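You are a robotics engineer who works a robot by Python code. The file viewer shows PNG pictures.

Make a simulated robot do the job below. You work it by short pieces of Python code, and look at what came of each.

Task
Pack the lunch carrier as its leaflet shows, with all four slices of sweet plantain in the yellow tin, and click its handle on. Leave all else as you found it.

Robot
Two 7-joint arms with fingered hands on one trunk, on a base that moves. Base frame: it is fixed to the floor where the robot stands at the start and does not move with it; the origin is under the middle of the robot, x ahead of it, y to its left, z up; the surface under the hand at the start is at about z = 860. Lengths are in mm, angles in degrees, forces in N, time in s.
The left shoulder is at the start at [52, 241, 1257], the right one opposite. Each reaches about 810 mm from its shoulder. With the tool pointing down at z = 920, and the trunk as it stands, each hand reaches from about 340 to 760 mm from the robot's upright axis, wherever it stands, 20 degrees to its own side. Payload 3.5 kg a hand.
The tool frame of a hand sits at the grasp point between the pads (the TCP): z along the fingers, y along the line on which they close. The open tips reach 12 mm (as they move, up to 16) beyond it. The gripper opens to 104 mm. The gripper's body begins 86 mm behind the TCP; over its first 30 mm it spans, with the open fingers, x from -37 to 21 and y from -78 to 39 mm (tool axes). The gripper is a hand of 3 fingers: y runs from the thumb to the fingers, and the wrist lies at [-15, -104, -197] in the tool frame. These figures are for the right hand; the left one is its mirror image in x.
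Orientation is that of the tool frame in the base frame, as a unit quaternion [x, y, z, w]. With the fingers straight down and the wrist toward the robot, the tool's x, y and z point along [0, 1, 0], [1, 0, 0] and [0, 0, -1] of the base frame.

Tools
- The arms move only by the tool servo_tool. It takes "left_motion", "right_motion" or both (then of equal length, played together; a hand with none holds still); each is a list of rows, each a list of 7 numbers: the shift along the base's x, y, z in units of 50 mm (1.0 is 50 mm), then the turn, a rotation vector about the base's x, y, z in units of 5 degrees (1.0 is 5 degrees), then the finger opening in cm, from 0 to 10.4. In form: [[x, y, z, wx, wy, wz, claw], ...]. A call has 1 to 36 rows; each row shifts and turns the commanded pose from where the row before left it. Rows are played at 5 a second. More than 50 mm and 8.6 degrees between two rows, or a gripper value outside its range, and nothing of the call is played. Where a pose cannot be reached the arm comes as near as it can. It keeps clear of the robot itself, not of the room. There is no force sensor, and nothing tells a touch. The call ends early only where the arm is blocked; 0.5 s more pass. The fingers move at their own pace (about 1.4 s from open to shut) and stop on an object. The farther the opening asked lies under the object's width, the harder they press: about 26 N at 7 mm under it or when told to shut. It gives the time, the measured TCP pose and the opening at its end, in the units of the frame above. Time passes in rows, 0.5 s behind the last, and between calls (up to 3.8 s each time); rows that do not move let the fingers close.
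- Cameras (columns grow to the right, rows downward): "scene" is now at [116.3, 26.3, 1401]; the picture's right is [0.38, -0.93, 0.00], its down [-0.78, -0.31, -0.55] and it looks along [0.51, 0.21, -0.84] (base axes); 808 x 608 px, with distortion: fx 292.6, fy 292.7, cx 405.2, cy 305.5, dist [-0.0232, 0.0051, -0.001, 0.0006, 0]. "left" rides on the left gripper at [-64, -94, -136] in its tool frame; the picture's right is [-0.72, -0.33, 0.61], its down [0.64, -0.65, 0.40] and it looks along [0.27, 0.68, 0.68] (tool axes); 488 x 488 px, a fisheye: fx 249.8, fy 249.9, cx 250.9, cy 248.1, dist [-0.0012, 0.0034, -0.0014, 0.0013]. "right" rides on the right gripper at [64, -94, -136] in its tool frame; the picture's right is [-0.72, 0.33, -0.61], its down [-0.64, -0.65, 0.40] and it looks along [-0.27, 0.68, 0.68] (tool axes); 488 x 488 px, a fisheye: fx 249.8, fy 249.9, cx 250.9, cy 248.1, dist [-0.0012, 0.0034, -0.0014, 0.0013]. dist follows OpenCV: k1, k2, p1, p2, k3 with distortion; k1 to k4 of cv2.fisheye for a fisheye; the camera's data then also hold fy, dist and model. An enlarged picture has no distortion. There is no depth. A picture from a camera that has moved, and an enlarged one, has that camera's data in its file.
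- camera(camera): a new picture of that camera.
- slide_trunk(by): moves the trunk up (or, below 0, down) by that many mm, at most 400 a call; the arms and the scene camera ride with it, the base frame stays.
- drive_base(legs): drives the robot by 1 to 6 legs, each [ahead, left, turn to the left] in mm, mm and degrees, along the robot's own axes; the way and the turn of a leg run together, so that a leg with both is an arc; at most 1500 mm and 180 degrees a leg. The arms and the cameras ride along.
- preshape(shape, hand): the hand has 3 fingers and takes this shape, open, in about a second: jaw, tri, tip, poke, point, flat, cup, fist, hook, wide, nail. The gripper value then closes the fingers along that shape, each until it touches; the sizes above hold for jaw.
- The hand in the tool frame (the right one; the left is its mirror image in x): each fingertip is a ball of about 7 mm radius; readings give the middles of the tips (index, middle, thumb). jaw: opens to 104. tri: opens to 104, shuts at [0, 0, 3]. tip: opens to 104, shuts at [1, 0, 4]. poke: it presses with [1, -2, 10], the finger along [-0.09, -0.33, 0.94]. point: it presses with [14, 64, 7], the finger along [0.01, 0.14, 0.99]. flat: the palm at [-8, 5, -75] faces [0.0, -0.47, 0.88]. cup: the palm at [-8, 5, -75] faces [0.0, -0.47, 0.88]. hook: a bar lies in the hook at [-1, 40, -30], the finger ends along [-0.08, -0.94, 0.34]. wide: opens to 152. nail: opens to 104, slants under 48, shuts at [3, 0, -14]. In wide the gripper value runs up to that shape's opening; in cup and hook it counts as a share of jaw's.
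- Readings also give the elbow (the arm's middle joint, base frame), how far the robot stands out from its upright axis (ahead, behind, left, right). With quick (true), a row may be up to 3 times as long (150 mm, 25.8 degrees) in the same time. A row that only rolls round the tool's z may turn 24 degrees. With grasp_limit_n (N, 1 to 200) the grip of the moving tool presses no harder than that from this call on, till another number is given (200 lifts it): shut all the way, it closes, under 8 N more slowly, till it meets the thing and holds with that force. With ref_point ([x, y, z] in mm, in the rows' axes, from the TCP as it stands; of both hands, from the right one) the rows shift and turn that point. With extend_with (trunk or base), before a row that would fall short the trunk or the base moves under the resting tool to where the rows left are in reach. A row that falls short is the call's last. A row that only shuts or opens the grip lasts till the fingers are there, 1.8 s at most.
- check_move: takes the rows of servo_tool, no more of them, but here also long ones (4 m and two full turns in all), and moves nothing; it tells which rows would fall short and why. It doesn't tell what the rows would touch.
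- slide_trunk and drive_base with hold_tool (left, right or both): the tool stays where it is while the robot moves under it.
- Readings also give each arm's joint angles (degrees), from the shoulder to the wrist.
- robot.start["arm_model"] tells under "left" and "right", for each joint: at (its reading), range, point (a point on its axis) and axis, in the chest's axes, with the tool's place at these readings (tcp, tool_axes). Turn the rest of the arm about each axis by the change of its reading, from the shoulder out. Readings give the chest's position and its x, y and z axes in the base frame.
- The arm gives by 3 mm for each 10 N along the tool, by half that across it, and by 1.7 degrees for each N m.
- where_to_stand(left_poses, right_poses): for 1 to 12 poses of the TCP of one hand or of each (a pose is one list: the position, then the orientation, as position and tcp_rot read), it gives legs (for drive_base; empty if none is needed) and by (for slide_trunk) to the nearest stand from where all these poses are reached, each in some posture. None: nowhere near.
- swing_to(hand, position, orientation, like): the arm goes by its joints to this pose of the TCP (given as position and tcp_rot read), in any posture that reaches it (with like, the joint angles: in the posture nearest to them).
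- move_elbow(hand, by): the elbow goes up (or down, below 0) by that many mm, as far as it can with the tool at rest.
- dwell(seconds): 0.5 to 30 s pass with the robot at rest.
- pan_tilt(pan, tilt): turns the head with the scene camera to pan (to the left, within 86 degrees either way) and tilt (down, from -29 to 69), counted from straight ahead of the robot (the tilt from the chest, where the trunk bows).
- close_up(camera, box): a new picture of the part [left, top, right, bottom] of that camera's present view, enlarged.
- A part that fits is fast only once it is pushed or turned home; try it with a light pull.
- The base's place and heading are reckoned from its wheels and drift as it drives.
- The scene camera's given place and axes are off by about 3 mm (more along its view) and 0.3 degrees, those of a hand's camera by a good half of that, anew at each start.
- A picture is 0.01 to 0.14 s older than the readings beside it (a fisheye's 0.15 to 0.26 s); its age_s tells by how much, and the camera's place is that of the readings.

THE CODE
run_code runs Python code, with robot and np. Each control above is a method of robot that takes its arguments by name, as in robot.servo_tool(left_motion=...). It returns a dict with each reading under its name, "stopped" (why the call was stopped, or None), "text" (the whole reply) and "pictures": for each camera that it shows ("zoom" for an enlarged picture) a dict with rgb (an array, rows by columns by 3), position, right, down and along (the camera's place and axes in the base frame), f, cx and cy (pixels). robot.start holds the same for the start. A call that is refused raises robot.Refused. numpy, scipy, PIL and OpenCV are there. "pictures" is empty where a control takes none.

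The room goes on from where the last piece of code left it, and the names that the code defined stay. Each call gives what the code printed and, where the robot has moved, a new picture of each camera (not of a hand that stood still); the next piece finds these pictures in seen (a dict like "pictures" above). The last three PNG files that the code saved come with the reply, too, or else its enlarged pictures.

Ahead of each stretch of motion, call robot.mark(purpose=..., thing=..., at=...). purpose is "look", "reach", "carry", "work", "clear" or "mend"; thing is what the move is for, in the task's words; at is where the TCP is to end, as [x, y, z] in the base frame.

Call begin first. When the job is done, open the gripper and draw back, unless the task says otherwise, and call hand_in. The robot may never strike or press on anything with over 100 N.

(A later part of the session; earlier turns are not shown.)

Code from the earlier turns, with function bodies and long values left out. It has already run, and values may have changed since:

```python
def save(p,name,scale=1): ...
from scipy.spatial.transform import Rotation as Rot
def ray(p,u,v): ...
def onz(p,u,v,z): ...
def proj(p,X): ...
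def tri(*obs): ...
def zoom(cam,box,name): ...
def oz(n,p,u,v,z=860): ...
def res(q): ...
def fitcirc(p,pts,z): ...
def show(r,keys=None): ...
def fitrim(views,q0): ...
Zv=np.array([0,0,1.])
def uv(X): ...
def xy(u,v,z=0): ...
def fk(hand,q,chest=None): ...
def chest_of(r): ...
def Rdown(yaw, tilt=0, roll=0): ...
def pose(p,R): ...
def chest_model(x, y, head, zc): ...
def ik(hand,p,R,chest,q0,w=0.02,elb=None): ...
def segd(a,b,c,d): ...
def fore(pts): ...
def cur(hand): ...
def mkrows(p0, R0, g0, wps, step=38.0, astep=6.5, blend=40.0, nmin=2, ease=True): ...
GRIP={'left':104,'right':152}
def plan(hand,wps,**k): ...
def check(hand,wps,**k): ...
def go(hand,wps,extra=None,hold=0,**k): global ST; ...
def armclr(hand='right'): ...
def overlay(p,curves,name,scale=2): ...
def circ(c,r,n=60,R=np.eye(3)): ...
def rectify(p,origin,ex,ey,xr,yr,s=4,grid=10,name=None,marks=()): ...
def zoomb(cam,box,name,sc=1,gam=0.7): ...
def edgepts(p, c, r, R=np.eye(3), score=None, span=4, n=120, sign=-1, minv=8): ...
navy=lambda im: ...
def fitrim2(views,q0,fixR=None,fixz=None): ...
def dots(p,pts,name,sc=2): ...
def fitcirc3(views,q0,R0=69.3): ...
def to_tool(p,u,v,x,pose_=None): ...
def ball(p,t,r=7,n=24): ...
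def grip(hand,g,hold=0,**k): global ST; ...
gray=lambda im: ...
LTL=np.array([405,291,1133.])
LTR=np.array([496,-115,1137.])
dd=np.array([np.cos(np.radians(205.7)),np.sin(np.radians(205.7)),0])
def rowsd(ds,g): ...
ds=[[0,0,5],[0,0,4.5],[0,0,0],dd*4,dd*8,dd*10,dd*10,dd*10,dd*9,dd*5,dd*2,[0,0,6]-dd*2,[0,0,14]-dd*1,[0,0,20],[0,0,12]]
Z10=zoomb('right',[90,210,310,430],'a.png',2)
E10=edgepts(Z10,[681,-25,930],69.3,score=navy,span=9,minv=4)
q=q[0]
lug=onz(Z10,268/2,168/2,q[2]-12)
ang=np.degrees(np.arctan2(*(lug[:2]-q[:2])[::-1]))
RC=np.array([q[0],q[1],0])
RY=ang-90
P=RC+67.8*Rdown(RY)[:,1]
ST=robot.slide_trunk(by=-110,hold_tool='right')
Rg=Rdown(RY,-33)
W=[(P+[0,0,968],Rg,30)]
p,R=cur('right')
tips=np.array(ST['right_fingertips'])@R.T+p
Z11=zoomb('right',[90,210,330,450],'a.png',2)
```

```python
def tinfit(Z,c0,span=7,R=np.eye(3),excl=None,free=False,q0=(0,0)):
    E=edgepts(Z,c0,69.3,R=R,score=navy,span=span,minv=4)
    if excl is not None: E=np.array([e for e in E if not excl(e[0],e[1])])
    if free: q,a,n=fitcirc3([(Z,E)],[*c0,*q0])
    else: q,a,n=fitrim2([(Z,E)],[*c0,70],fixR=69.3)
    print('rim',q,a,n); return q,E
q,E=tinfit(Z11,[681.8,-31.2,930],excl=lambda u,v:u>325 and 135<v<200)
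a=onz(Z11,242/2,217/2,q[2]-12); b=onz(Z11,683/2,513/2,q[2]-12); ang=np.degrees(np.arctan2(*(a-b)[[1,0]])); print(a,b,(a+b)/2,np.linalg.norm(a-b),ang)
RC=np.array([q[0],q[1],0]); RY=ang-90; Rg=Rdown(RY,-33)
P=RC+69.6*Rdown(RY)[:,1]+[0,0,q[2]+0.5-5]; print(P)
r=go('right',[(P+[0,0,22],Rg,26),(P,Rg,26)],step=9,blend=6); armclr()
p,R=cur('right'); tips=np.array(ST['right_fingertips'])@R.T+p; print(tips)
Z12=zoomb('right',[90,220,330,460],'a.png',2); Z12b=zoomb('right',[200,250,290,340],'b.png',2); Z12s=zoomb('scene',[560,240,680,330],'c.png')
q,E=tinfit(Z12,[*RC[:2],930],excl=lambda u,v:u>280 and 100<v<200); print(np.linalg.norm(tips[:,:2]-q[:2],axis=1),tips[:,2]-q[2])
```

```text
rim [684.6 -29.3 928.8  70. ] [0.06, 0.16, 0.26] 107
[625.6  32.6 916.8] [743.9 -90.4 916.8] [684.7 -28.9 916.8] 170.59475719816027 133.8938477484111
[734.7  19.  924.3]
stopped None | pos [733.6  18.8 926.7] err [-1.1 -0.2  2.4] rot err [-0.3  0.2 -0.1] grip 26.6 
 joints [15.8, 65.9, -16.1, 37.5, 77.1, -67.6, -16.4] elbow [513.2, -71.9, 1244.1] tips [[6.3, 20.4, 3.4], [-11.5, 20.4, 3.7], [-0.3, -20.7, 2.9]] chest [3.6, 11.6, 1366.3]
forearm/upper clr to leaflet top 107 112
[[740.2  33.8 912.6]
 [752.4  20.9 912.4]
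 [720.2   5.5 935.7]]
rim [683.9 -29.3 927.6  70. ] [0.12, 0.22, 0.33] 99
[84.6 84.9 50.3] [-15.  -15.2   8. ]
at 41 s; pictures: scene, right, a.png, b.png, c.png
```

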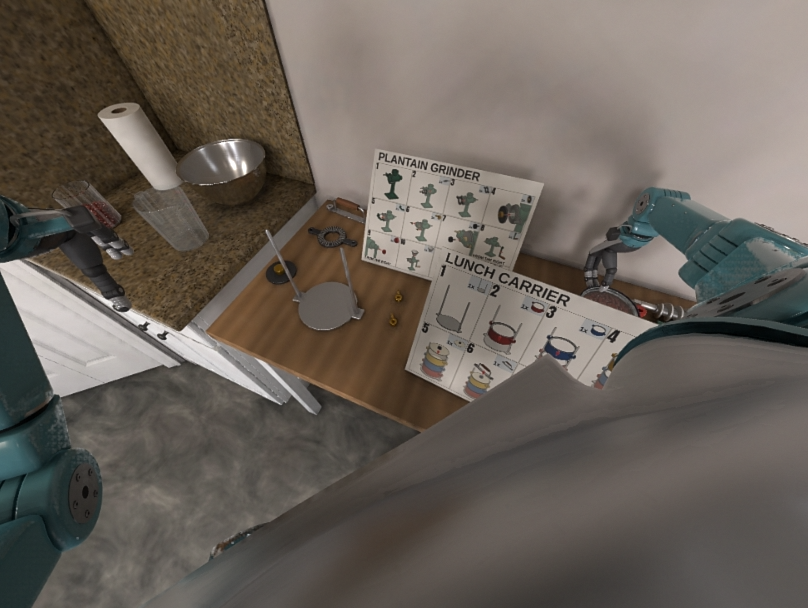

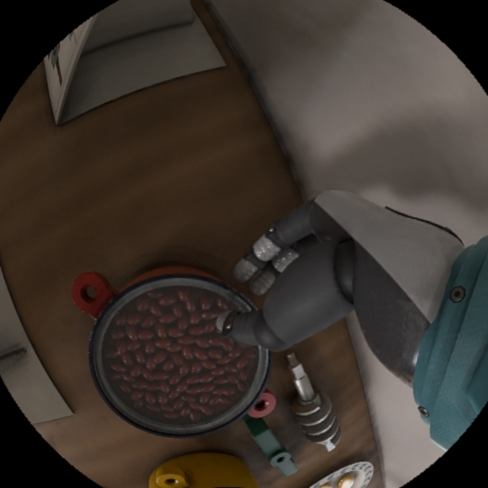

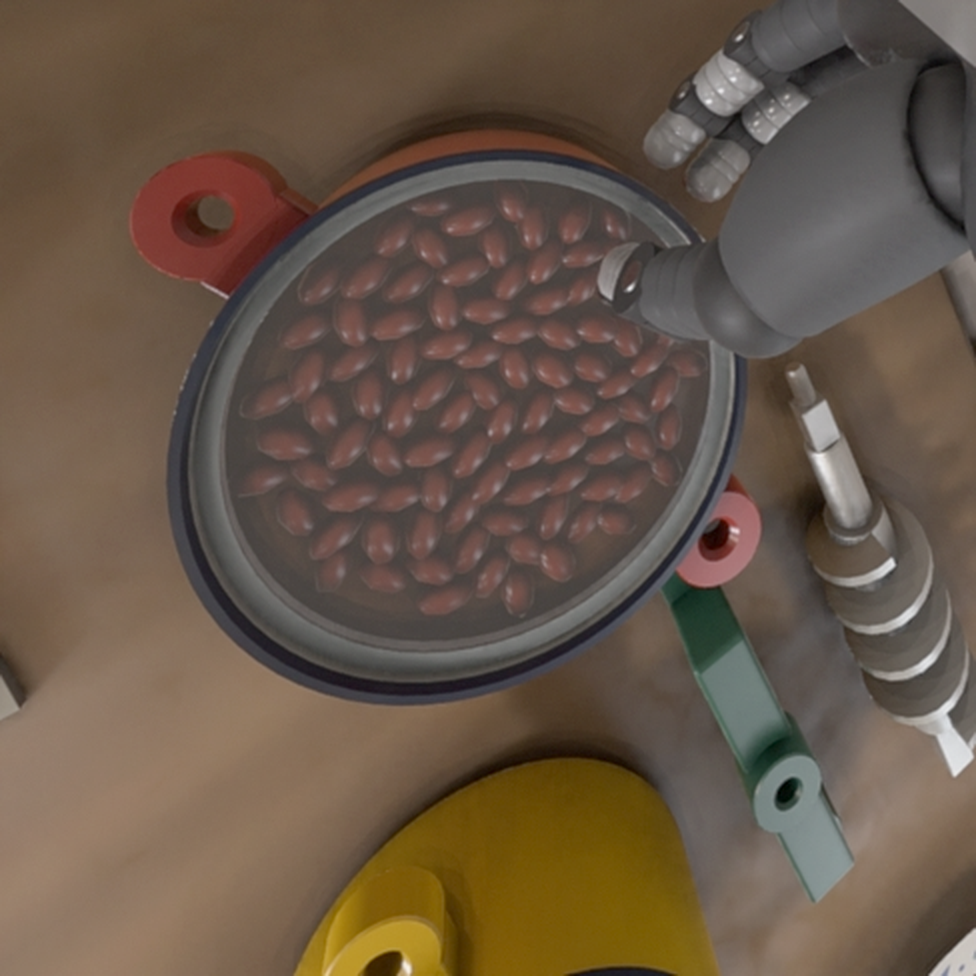

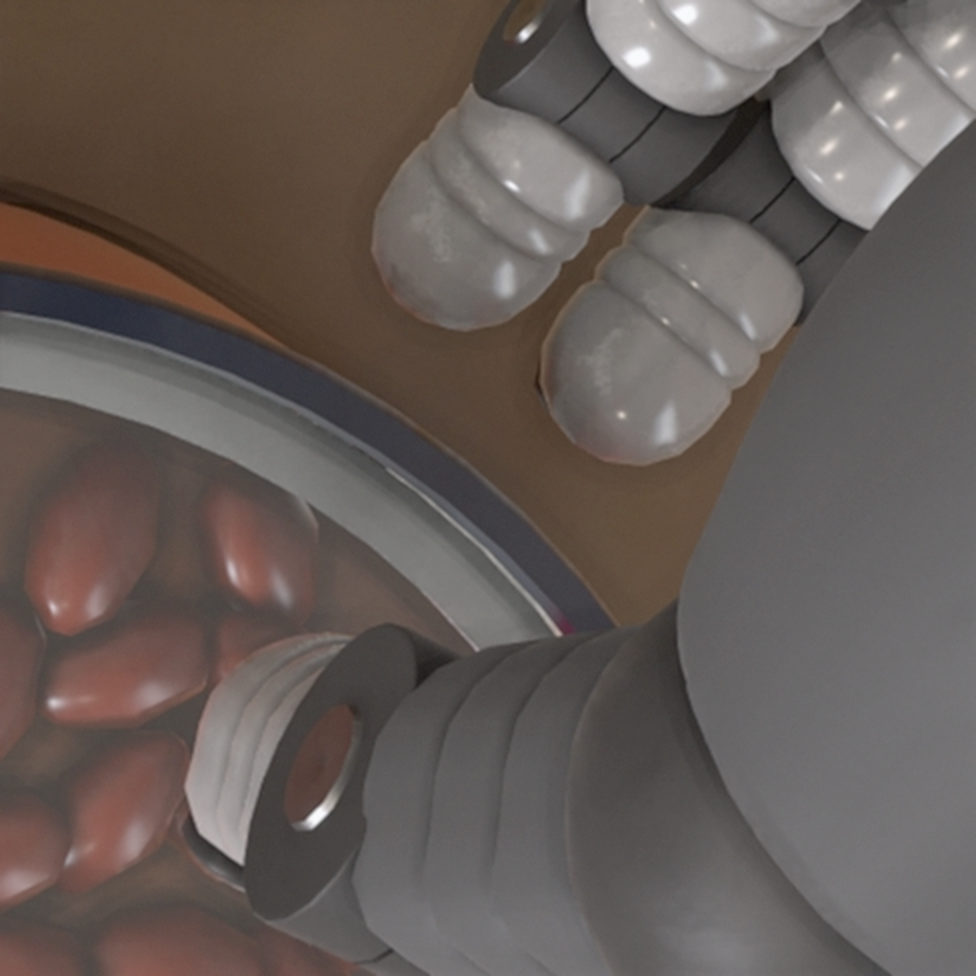

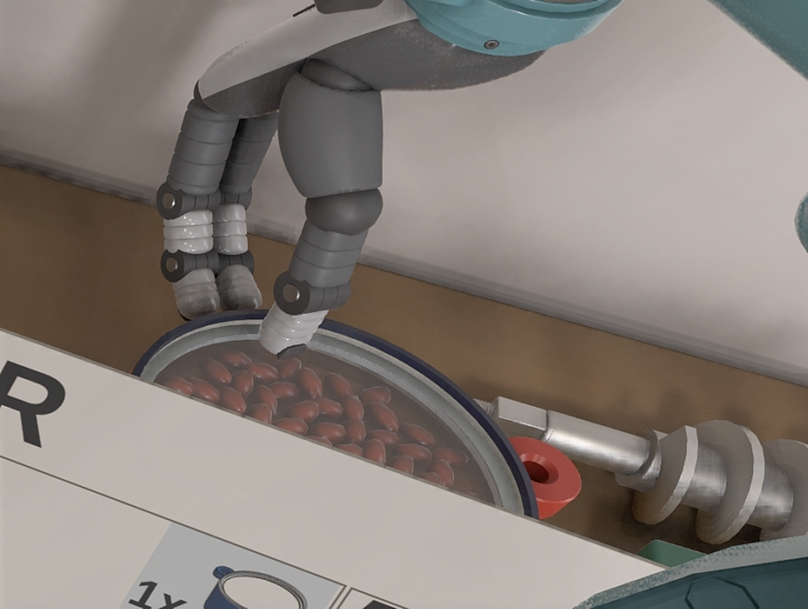

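```python
ST=robot.servo_tool(right_motion=rowsd([[0,0,-3],[0,0,-2],[0,0,0]],26)+rowsd([[0,0,0]]*3,0)); GRIP['right']=0
show(ST,['right_pos','right_grip','right_fing','right_tcp'])
def held(box=(70,220,330,480),name='a.png',c0=None,q0=(0,0),span=8):
    global HZ,HQ
    p,R=cur('right'); tips=np.array(ST['right_fingertips'])@R.T+p
    HZ=zoomb('right',box,name,2)
    th=proj(HZ,tips[2])[0]
    Rq=Rot.from_rotvec([q0[0]/57.3,q0[1]/57.3,0]).as_matrix()
    q,E=tinfit(HZ,c0,excl=lambda u,v:np.hypot(u-th[0]-30,v-th[1]-5)<58,free=True,q0=q0,span=span,R=Rq)
    Rq=Rot.from_rotvec([q[3]/57.3,q[4]/57.3,0]).as_matrix(); t=(tips-q[:3])@Rq
    print('tips radial',np.linalg.norm(t[:,:2],axis=1),'height',t[:,2],'| centre in tool',R.T@(q[:3]-p),'normal in tool',np.round(R.T@Rq[:,2],3).tolist())
    dots(HZ,E,name); HQ=q; return q
held(c0=[*RC[:2],928]); Z13s=zoomb('scene',[560,240,680,330],'c.png'); Z13b=zoomb('right',[200,250,290,340],'b.png',2)
```

```text
stopped None
right_position [734.5, 18.6, 922.2]
right_tcp_rot [0.377, 0.881, -0.263, -0.112]
right_grip_width 8.4
right_fingertips [[5.6, 7.8, 3.1], [-11.3, 9.3, 4.5], [0.0, -11.8, 2.1]]
rim [683.8 -28.8 929.   -0.4   0.2] [0.05, 0.1, 0.16] 88
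tips radial [74.5 75.8 58.4] height [-13.  -15.1  -1.6] | centre in tool [  0.7 -61.8  32.4] normal in tool [0.002, -0.541, -0.841]
at 43 s; pictures: scene, right, a.png, c.png, b.png
```

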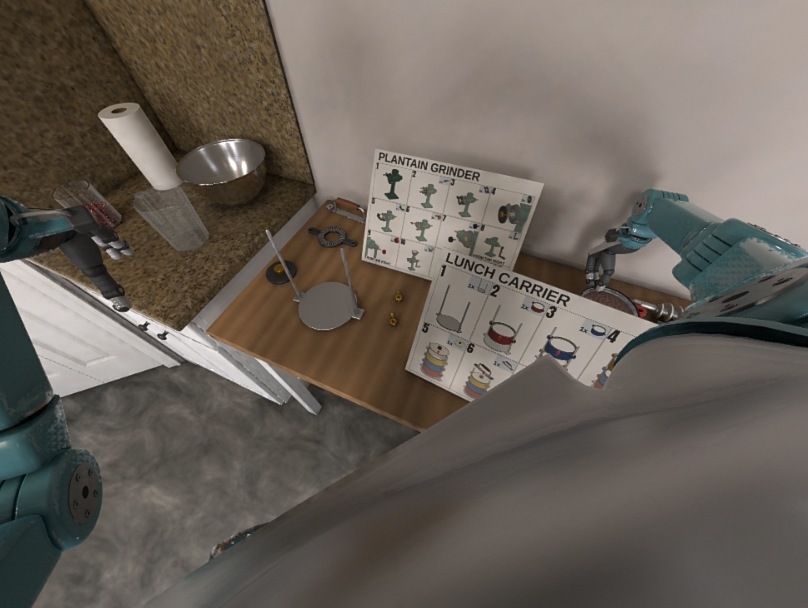

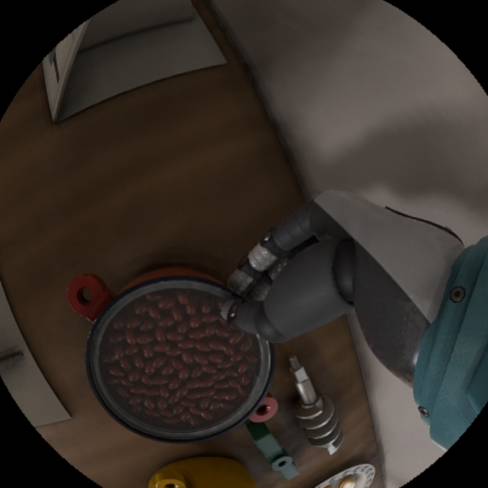

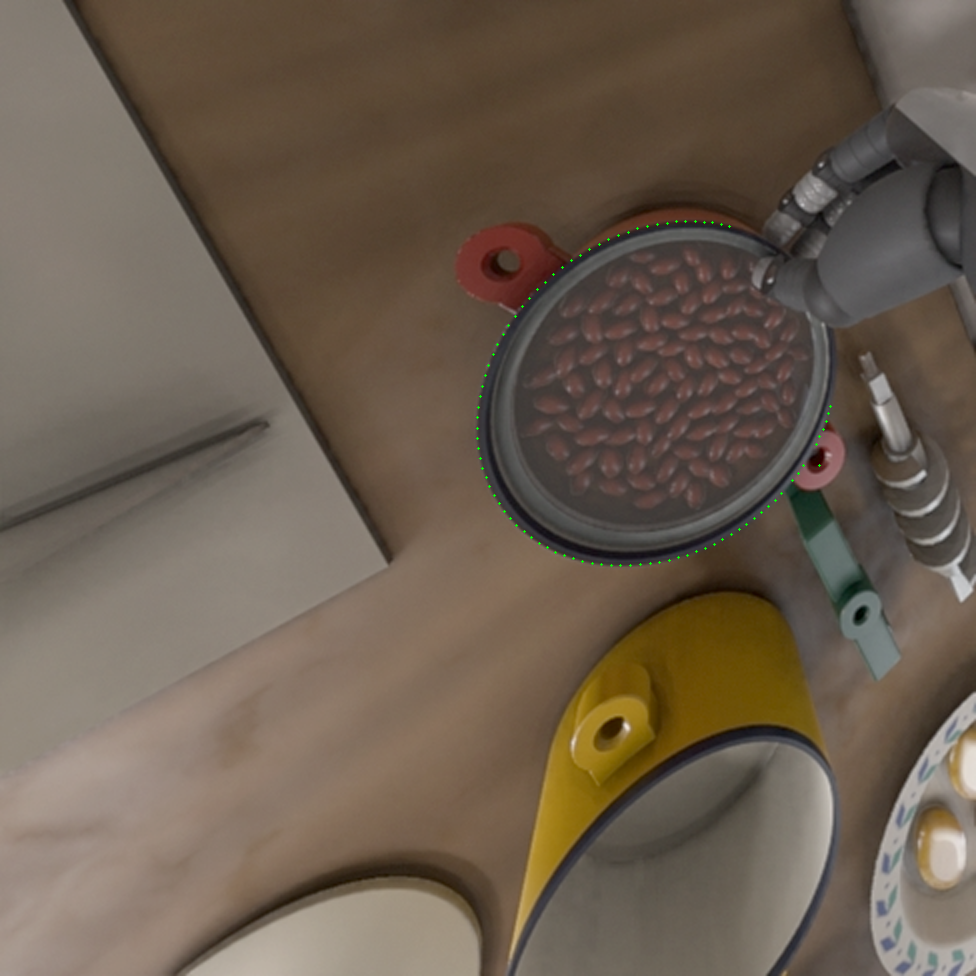

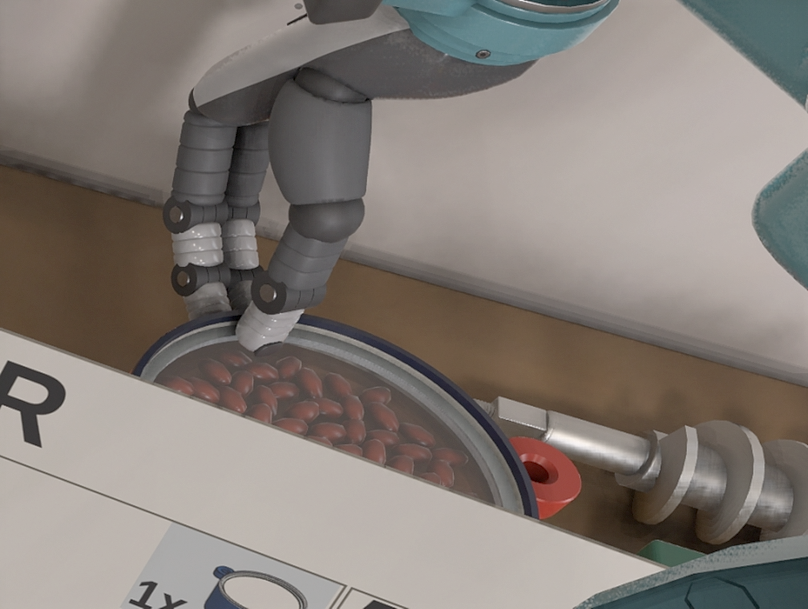

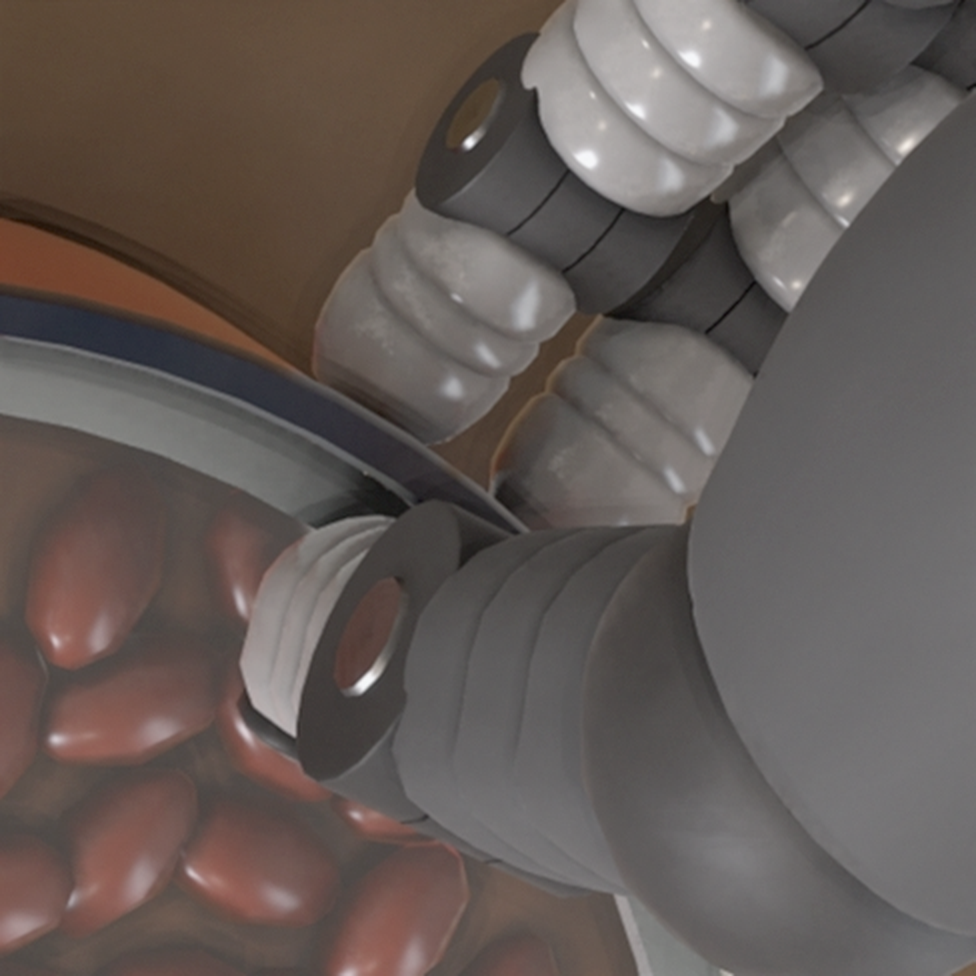

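```python
robot.mark(purpose='carry',thing='red tin',at=[261,529,1135])
ST=robot.servo_tool(right_motion=rowsd([[0,0,2],[0,0,4],[0,0,5],[0,0,6],[0,0,5],[0,0,3]],0))
show(ST,['right_pos','right_grip','right_fing','right_tcp'])
held(box=(70,250,300,480),c0=[*RC[:2],945],span=10); Z13s=zoomb('scene',[560,240,680,330],'c.png')
```

```text
stopped None
right_position [733.8, 16.3, 944.1]
right_tcp_rot [0.376, 0.881, -0.264, -0.112]
right_grip_width 0.2
right_fingertips [[5.1, 6.6, 3.5], [-10.8, 4.7, 3.5], [0.5, -7.4, 2.2]]
rim [683.  -32.  929.5  -0.4  -0. ] [0.05, 0.11, 0.2] 64
tips radial [73.8 73.  62.7] height [ 8.4  9.4 17.1] | centre in tool [  0.3 -50.6  50.7] normal in tool [0.004, -0.545, -0.838]
at 44 s; pictures: scene, right, a.png, c.png
```

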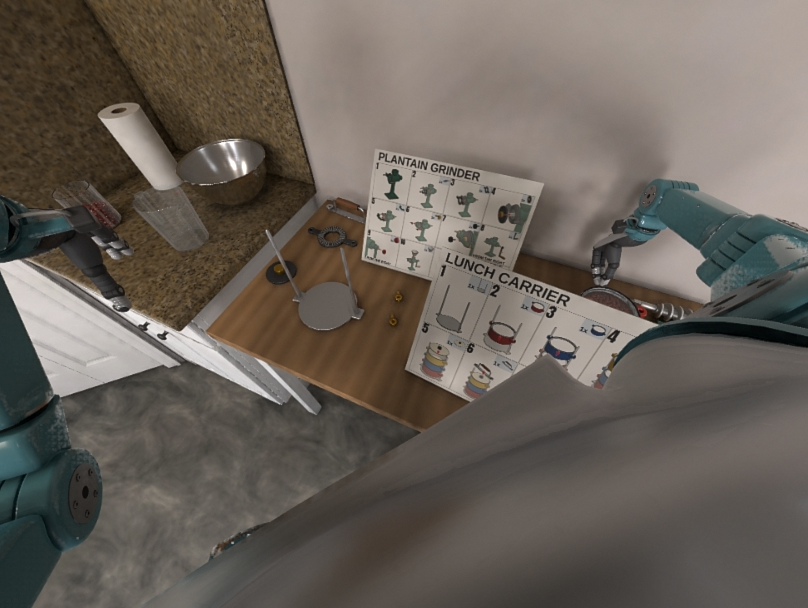

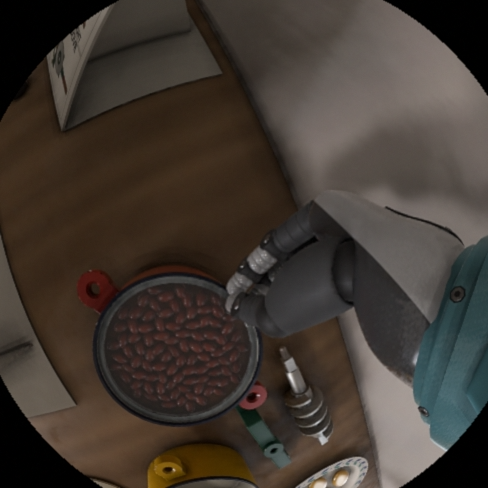

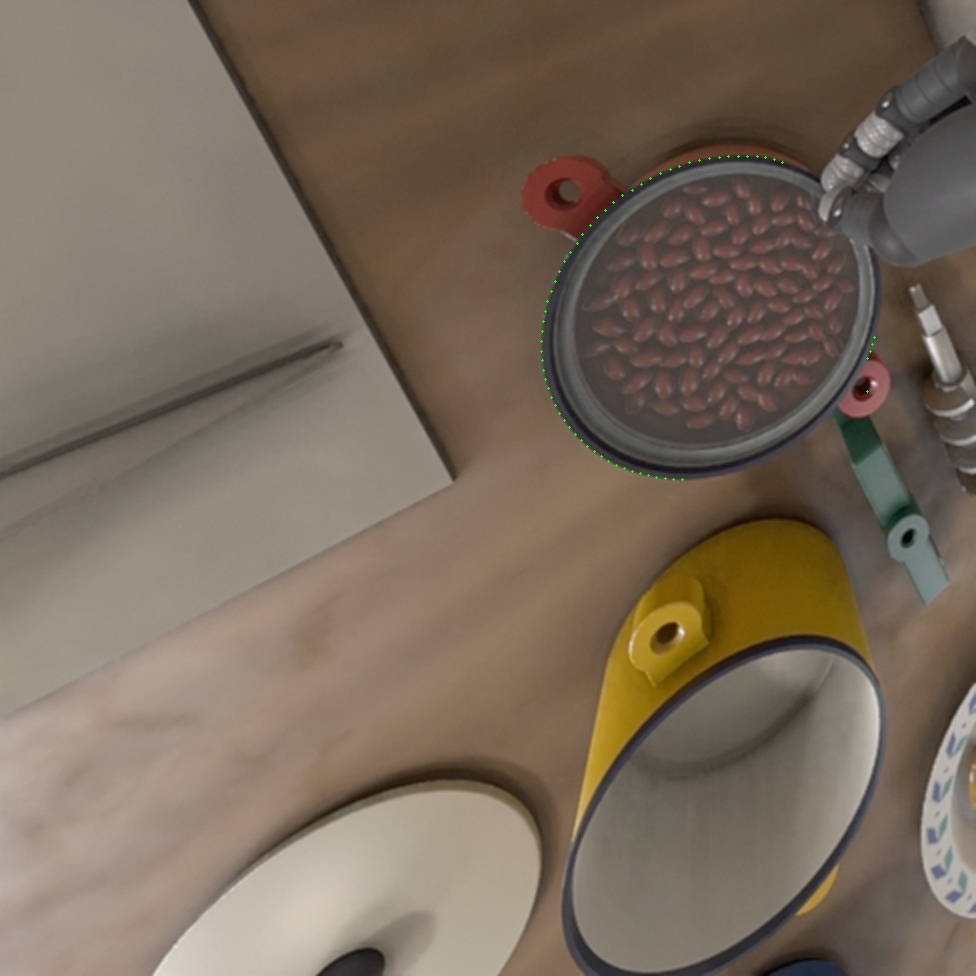

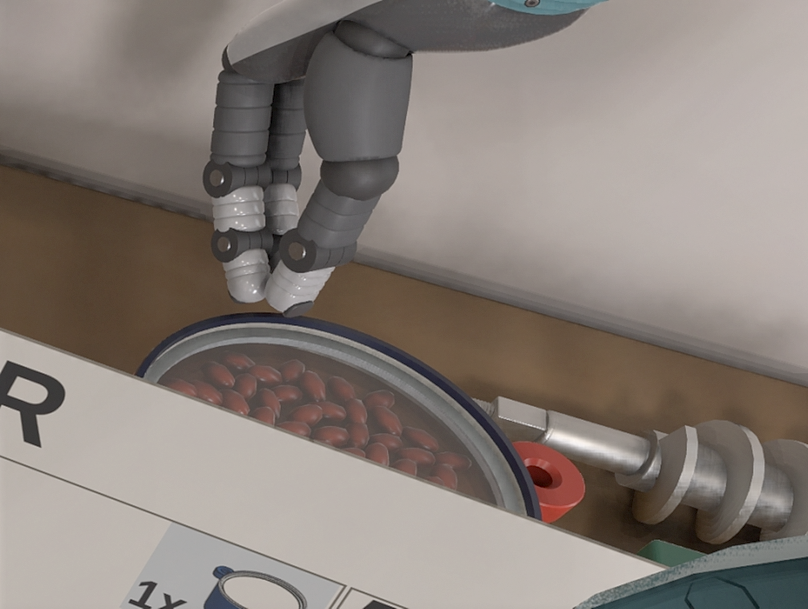

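```python
pose12=(np.array([733.6,18.8,926.7]),Rg); p12,R12=pose12
def tl(X): return R12.T@(X-p12)
print('index tip px',proj(Z12s,p12+R12@[6.3,20.4,3.4]),'seen 197,298; middle',proj(Z12s,p12+R12@[-11.5,20.4,3.7]),'seen 238,291; thumb',proj(Z12s,p12+R12@[-.3,-20.7,2.9]),'seen 281,333')
off=np.array([197,298])-proj(Z12s,p12+R12@[6.3,20.4,3.4])[0]
for nm,s,h in (('index DIP',(171,266),(684,97)),('index PIP',(168,200),(741,37)),('thumb IP',(291,293),(632,277)),('thumb MCP',(343,210),(750,320))):
    X,rr=tri((Z12s,*(np.array(s)-off)),(Z12,h[0]/2,h[1]/2)); print(nm,tl(X),rr,'plane',to_tool(Z12s,*(np.array(s)-off),14 if 'index' in nm else 9,pose12))
print('MCP index',to_tool(Z12s,*(np.array([205,90])-off),10,pose12))
q=HQ; Zl=zoomb('right',[62,252,144,334],'b.png',2)
RC=np.array([q[0],q[1],0]); ex=Rdown(RY)[:,0]; ey=Rdown(RY)[:,1]
rectify(Zl,RC+[0,0,q[2]-12],ex,-ey,(60,110),(-25,25),s=16,grid=5,name='a.png');
# lug side from the scene picture of the right lug
print('table z from yellow base etc. rim',q)
Zs=zoomb('scene',[625,290,665,320],'c.png')
```

```text
index tip px [[176.8 309.1]] seen 197,298; middle [[220.3 308.4]] seen 238,291; thumb [[260.3 341. ]] seen 281,333
index DIP [12.4 29.1 -7. ] [1.3, 1.3] plane [14.  29.  -7.6]
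index PIP [ 15.3  35.8 -32.6] [1.1, 1.1] plane [ 14.   39.5 -32.1]
thumb IP [  7.5 -32.2 -15.9] [0.2, 0.2] plane [  9.  -33.8 -16.5]
thumb MCP [  1.7 -42.9 -50.9] [2.0, 2.0] plane [  9.  -49.3 -52.5]
MCP index [ 10.   37.3 -77.1]
table z from yellow base etc. rim [683.  -32.  929.5  -0.4  -0. ]
at 44 s; pictures: b.png, a.png, c.png
```

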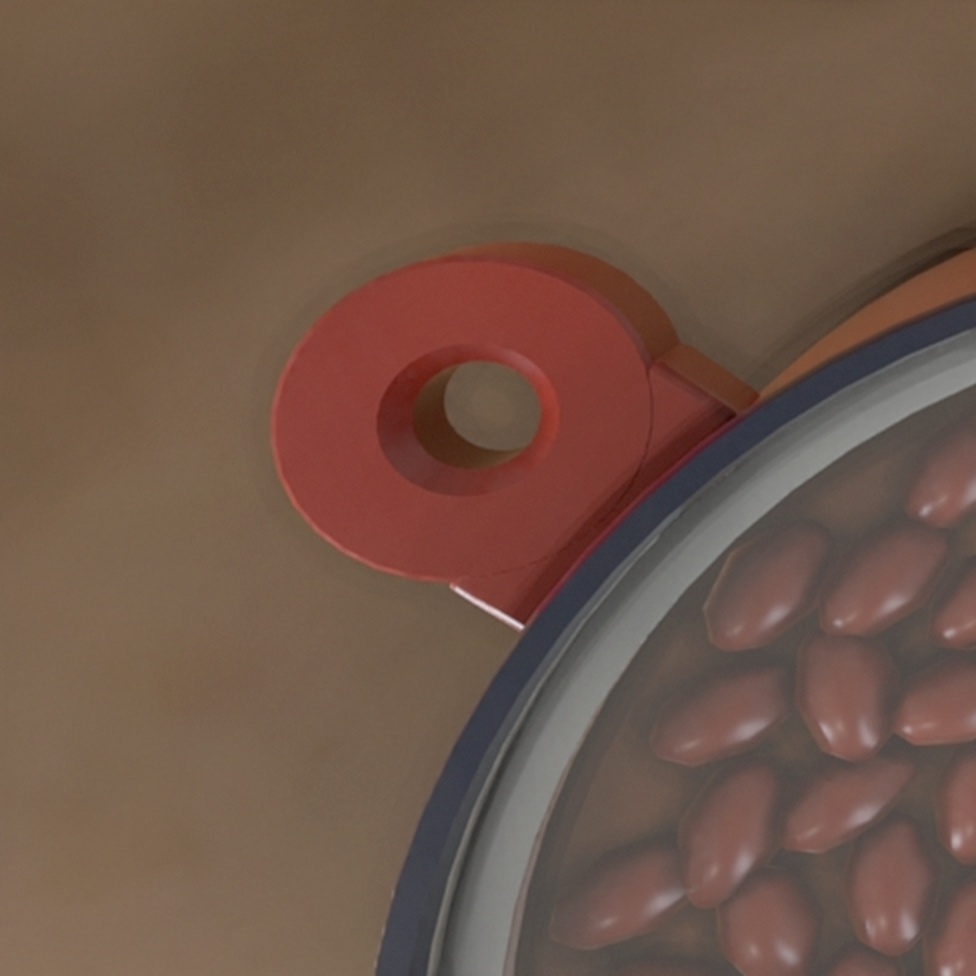

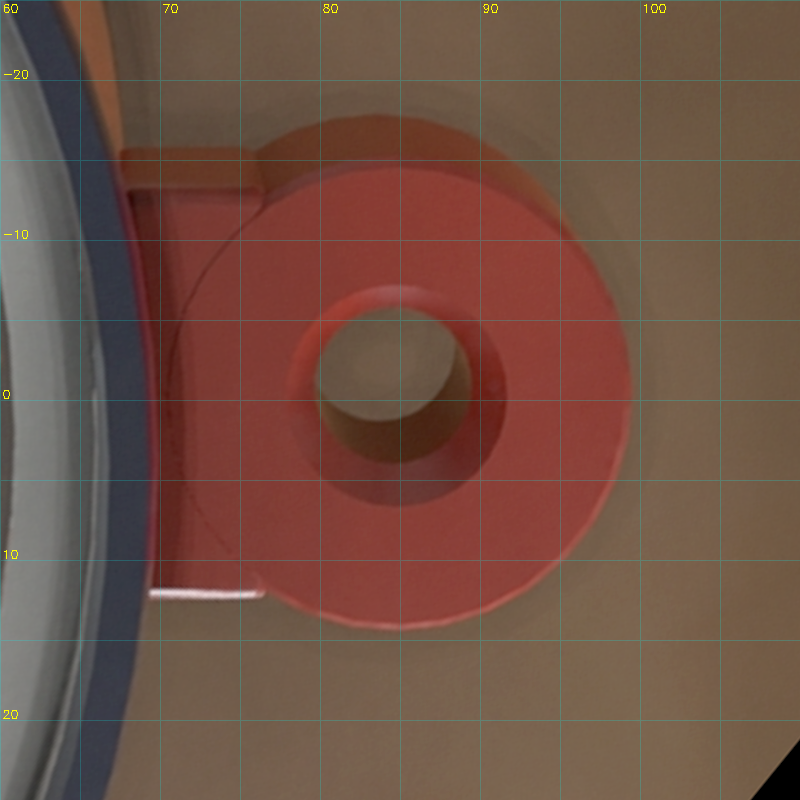

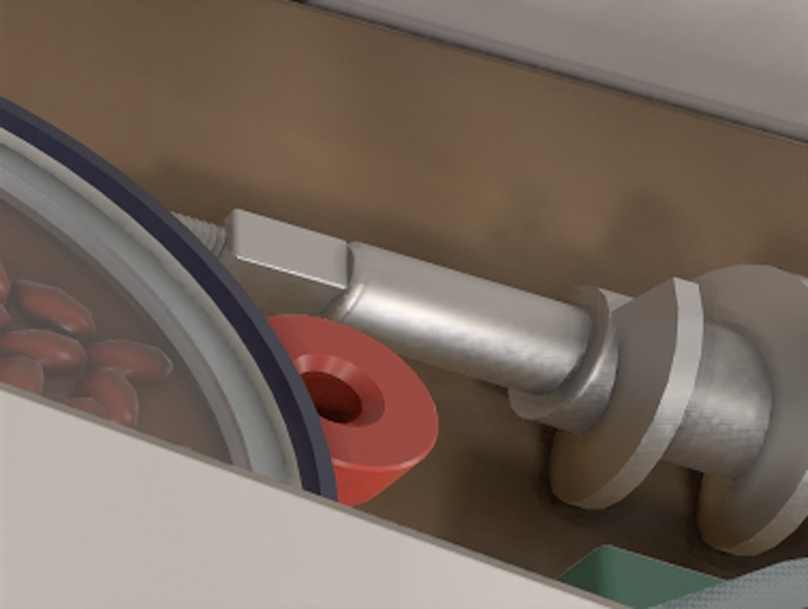

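```python
AZ=133.9; er=Rdown(AZ)[:,1]; R3_=Rdown(AZ,-55)
q0=np.array(ST['right_joint angles'])
def handpts(P,R,hand='right'):
    s=1 if hand=='right' else -1
    return np.array([[s*64,-94,-136],[-15*s,-104,-197],[0,38,-77],[-15*s,-60,-130]])@R.T+P
for zc in (1440,1477,1510):
  for elb in (1250,1300,1350):
    for rr in (100,68.5):
        P=RC+er*rr+[0,0,915]
        q,err,pts=ik('right',P,R3_,chest_model(-1,-1,71.8,zc),[0,60,-10,60,70,-60,-100],w=0.005,elb=elb)
        print(zc,rr,'err %.1f'%err,q.round(0),'elbow',pts[3],'wrist',pts[5],'clr %.0f'%segd(*fore(pts),LTL,LTR))
print('carry')
STG=xy(305,575)
q=np.array([0,60,-10,60,70,-60,-100.])
for (bx,by,h,zc,C,az) in [(-1,-1,71.8,1477,RC+[0,0,1030],134),(-1,-1,71.8,1640,RC+[0,0,1230],134),(-1,-1,71.8,1640,np.array([560,150,1240]),70),(-1,-1,71.8,1640,np.array([430,300,1240]),0),(-1,-1,71.8,1640,np.array([330,400,1240]),-18)]:
    P=C+Rdown(az)[:,1]*68.5+[0,0,-15]
    q,err,pts=ik('right',P,Rdown(az,-55),chest_model(bx,by,h,zc),q); print(zc,C,az,'err %.1f'%err,q.round(0),'elbow',pts[3],'wrist',pts[5])
b=xy(-40,500)
for zc,z in ((1640,1240),(1480,1080),(1480,930)):
    P=STG+[0,0,z-15]+Rdown(-67)[:,1]*68.5
    q,err,pts=ik('right',P,Rdown(-67,-55),chest_model(b[0],b[1],22.5,zc),q); print(zc,z,'err %.1f'%err,q.round(0),'elbow',uv(pts[3]),'wrist',uv(pts[5]))
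```

```text
1440 100 err 0.0 [ -2.  53. -20.  78.  39. -74. -54.] elbow [ 464.4 -103.7 1250. ] wrist [ 554.   123.7 1113.7] clr 62
1440 68.5 err 0.0 [ -6.  53. -13.  75.  38. -72. -60.] elbow [ 461.4 -114.9 1250. ] wrist [ 575.8  101.  1113.7] clr 64
1440 100 err 0.0 [ 15.  65. -54.  78.  53. -63. -42.] elbow [ 501.8  -79.  1299.4] wrist [ 554.   123.7 1113.7] clr 92
1440 68.5 err 0.0 [  8.  66. -45.  75.  53. -61. -48.] elbow [ 499.6  -93.8 1299.6] wrist [ 575.8  101.  1113.7] clr 100
1440 100 err 0.0 [  56.   67. -112.   78.   67.  -48.  -32.] elbow [ 523.2  -26.4 1347.9] wrist [ 554.   123.7 1113.7] clr 104
1440 68.5 err 0.1 [  50.   70. -106.   75.   68.  -46.  -37.] elbow [ 523.7  -44.3 1347.1] wrist [ 575.9  101.  1113.7] clr 117
1477 100 err 0.0 [  0.  43. -13.  67.  29. -72. -63.] elbow [ 431.3  -87.6 1250.1] wrist [ 554.   123.7 1113.7] clr 49
1477 68.5 err 0.0 [ -2.  42.  -7.  64.  29. -70. -69.] elbow [ 429.9  -94.9 1250.2] wrist [ 575.8  101.  1113.7] clr 52
1477 100 err 0.0 [ 12.  56. -47.  67.  48. -62. -48.] elbow [ 478.5  -71.4 1299.6] wrist [ 554.   123.7 1113.7] clr 85
1477 68.5 err 0.0 [  8.  57. -41.  64.  48. -60. -54.] elbow [ 477.3  -83.4 1299.7] wrist [ 575.8  101.  1113.7] clr 92
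1477 100 err 0.0 [  44.   61. -102.   67.   67.  -46.  -36.] elbow [ 506.3  -21.4 1348.2] wrist [ 554.   123.7 1113.7] clr 102
1477 68.5 err 0.0 [ 40.  63. -97.  64.  69. -44. -42.] elbow [ 507.5  -35.7 1348.1] wrist [ 575.8  101.  1113.7] clr 113
1510 100 err 0.0 [  4.  29.   4.  55.  13. -69. -76.] elbow [ 388.7  -55.9 1250.6] wrist [ 554.   123.7 1113.7] clr 36
1510 68.5 err 0.0 [  4.  29.  11.  52.  10. -67. -83.] elbow [ 389.1  -55.9 1250.8] wrist [ 575.8  101.  1113.7] clr 39
1510 100 err 0.0 [ 11.  47. -39.  55.  42. -60. -56.] elbow [ 450.3  -57.8 1299.7] wrist [ 554.   123.7 1113.7] clr 76
1510 68.5 err 0.0 [  9.  47. -34.  52.  42. -58. -62.] elbow [ 450.1  -65.9 1299.8] wrist [ 575.8  101.  1113.7] clr 82
1510 100 err 0.0 [ 37.  54. -96.  55.  69. -44. -42.] elbow [ 484.8  -12.3 1348.2] wrist [ 554.   123.7 1113.7] clr 98
1510 68.5 err 0.0 [ 35.  55. -94.  52.  72. -41. -48.] elbow [ 486.2  -22.8 1348.1] wrist [ 575.8  101.  1113.7] clr 109
carry
1477 [ 683.  -32. 1030.] 134 err 0.0 [-12.  63. -11.  88.  47. -77. -54.] elbow [ 486.2 -136.1 1332.7] wrist [ 575.6  100.8 1213.7]
1640 [ 683.  -32. 1230.] 134 err 0.0 [-11.  66. -10.  90.  49. -83. -54.] elbow [ 488.7 -147.6 1508.8] wrist [ 575.6  100.8 1413.7]
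1640 [ 560  150 1240] 70 err 7.7 [ 57.  29. -26.  12.  32. -88. -22.] elbow [ 433.7  119.9 1530.1] wrist [ 624.5  297.5 1428.3]
1640 [ 430  300 1240] 0 err 13.9 [ 61.  26. -16.   2.  41. -84.  40.] elbow [ 426.4  134.3 1543.3] wrist [ 614.4  298.1 1416.2]
1640 [ 330  400 1240] -18 err 35.9 [ 62.  14. -16.   2.  41. -80.  68.] elbow [ 375.4  172.3 1540. ] wrist [ 518.   373.9 1408.3]
1640 1240 err 118.4 [ 58. -13. -23.   2.  37. -85.  91.] elbow [ 243.4  366.9 1522.4] wrist [ 467.5  444.7 1373.9]
1480 1080 err 130.9 [ 60. -14. -24.   2.  38. -87.  91.] elbow [ 261.6  371.4 1357.2] wrist [ 483.   450.8 1205.5]
1480 930 err 68.5 [ 44. -11. -24.   2.  40. -57.  84.] elbow [ 219.3  351.9 1283.2] wrist [ 390.4  412.5 1070.2]
at 44 s; pictures: none, as the robot has not moved
```

```python
Pg=RC+er*68.5+[0,0,915]
robot.mark(purpose='mend',thing='red tin',at=[float(x) for x in Pg])
ST=robot.slide_trunk(by=105); show(ST,['right_p','right_j','right_e','chest p'])
W=[(RC+er*104+[0,0,1000],R3_,56)]
rows=plan('right',W,step=30,astep=7); print(robot.check_move(right_motion=rows)['text'])
r=go('right',W,step=30,astep=7); armclr()
Z14=zoomb('right',[60,230,310,480],'a.png',2)
```

```text
stopped None
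right_position [735.1, 18.0, 1050.8]
right_joint angles [13.8, 62.6, -0.3, 39.4, 63.3, -74.7, -16.7]
right_elbow [508.2, -80.3, 1343.7]
chest position [-0.4, 3.7, 1470.5]
every row is in reach
right fingertips at the last pose, as now bent (base frame): [[607.0, 37.0, 994.0], [617.0, 46.0, 999.0], [612.0, 40.0, 1001.0]]
stopped None | pos [610.6  42.6 999.5] err [-0.3 -0.3 -0.5] rot err [ 0.3 -0.1  0.2] grip 55.0 
 joints [-2.5, 63.1, -22.9, 89.5, 46.3, -77.8, -47.2] elbow [491.5, -122.2, 1323.8] tips [[5.4, 34.7, 4.4], [-10.8, 35.2, 4.2], [0.2, -36.0, 3.1]] chest [-0.6, 3.6, 1470.6]
forearm/upper clr to leaflet top 121 186
at 50 s; pictures: scene, right, left, a.png
```

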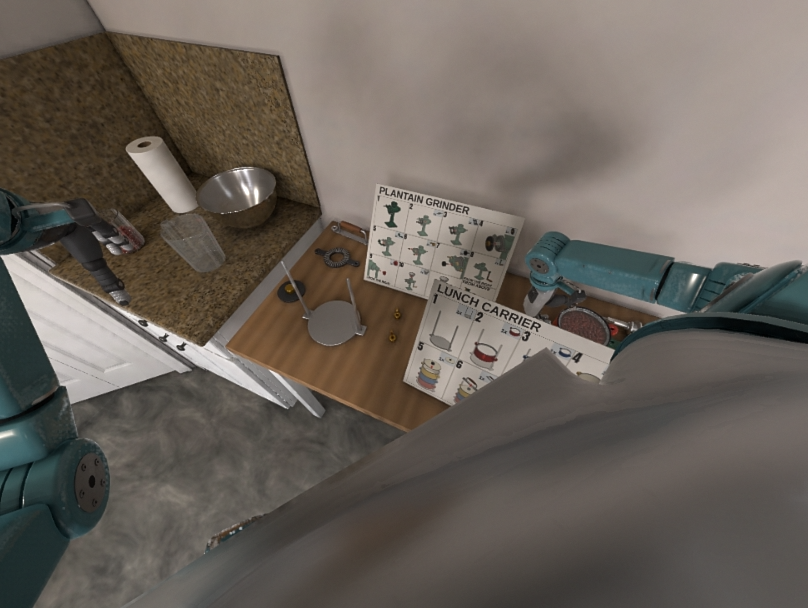

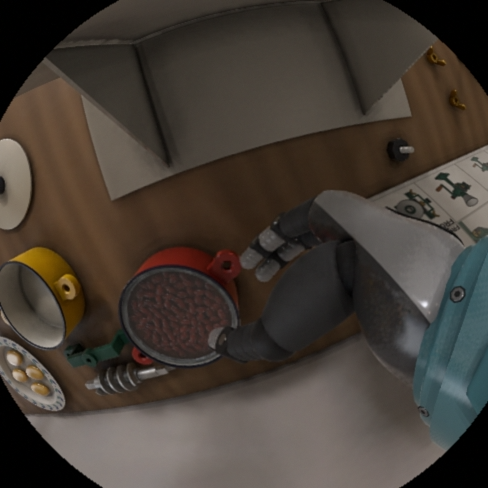

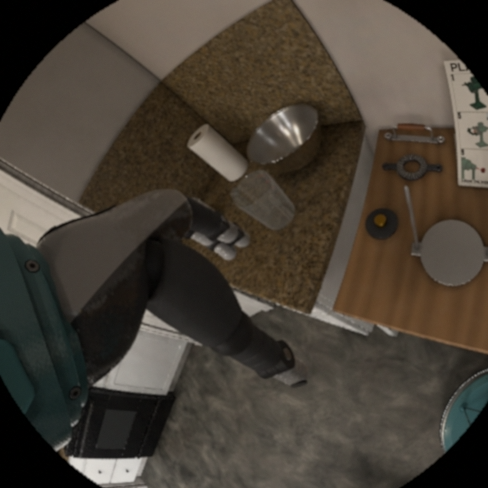

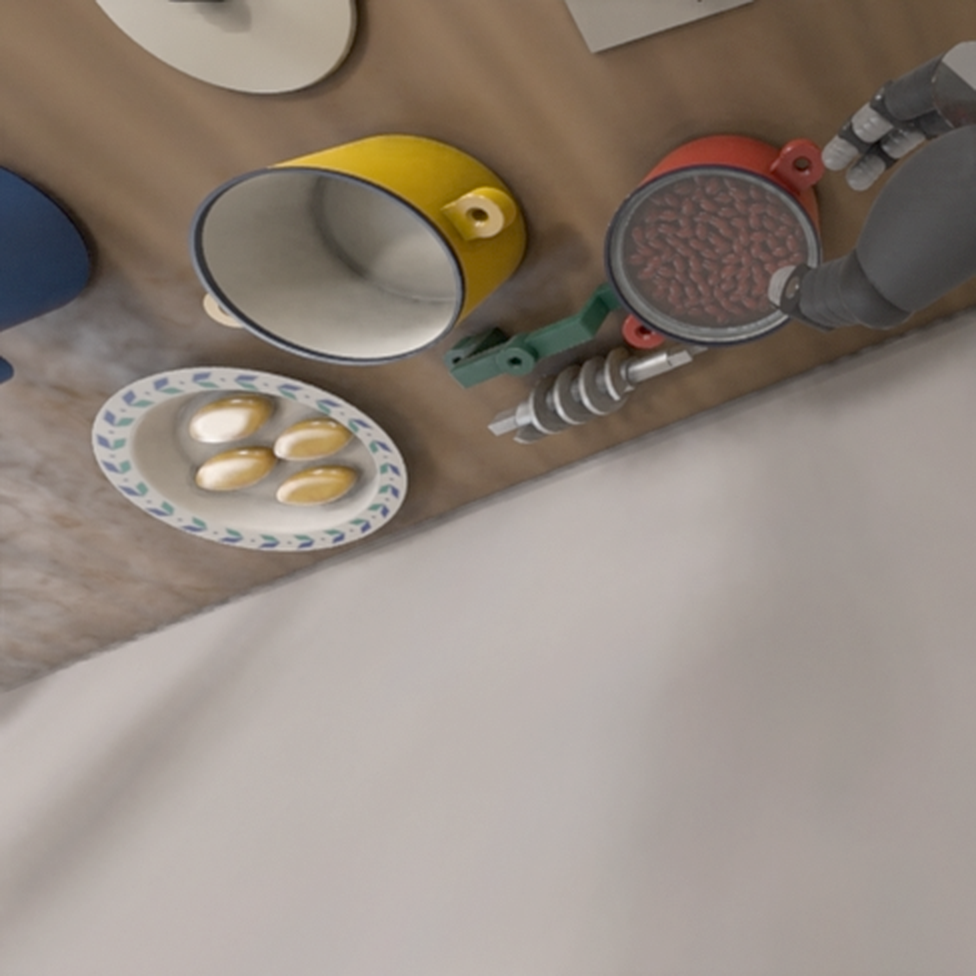

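```python
Z14=zoomb('right',[110,235,260,385],'b.png',2)
q,E=tinfit(Z14,[*RC[:2],930],excl=lambda u,v:u>310 and v>280)
RC=np.array([q[0],q[1],0]); RZ=q[2]
r=go('right',[(RC+er*104+[0,0,RZ-14.5],R3_,56)],step=16); armclr()
Z15=zoomb('right',[90,240,290,440],'a.png',2)
q,E=tinfit(Z15,[*RC[:2],930],excl=lambda u,v:u>310 and v>180)
p,R=cur('right'); tips=np.array(ST['right_fingertips'])@R.T+p; print((tips-q[:3])@np.stack([er,Rdown(AZ)[:,0],Zv],1))
```

```text
rim [678.9 -27.6 929.9  70. ] [0.19, 0.41, 0.81] 92
stopped None | pos [604.2  47.5 914.5] err [-2.6  0.1 -0.9] rot err [0.  0.4 0. ] grip 55.1 
 joints [5.0, 50.1, -29.4, 70.1, 38.5, -69.7, -52.8] elbow [459.1, -85.3, 1266.9] tips [[5.4, 34.7, 4.4], [-10.8, 35.2, 4.2], [0.2, -36.0, 3.1]] chest [-0.6, 3.5, 1470.6]
forearm/upper clr to leaflet top 64 135
rim [677.1 -29.2 928.8  70. ] [0.37, 0.61, 0.93] 80
[[122.3   4.9 -45.2]
 [122.7 -11.3 -45.5]
 [ 82.5  -0.6  13.3]]
at 51 s; pictures: scene, right, b.png, a.png
```

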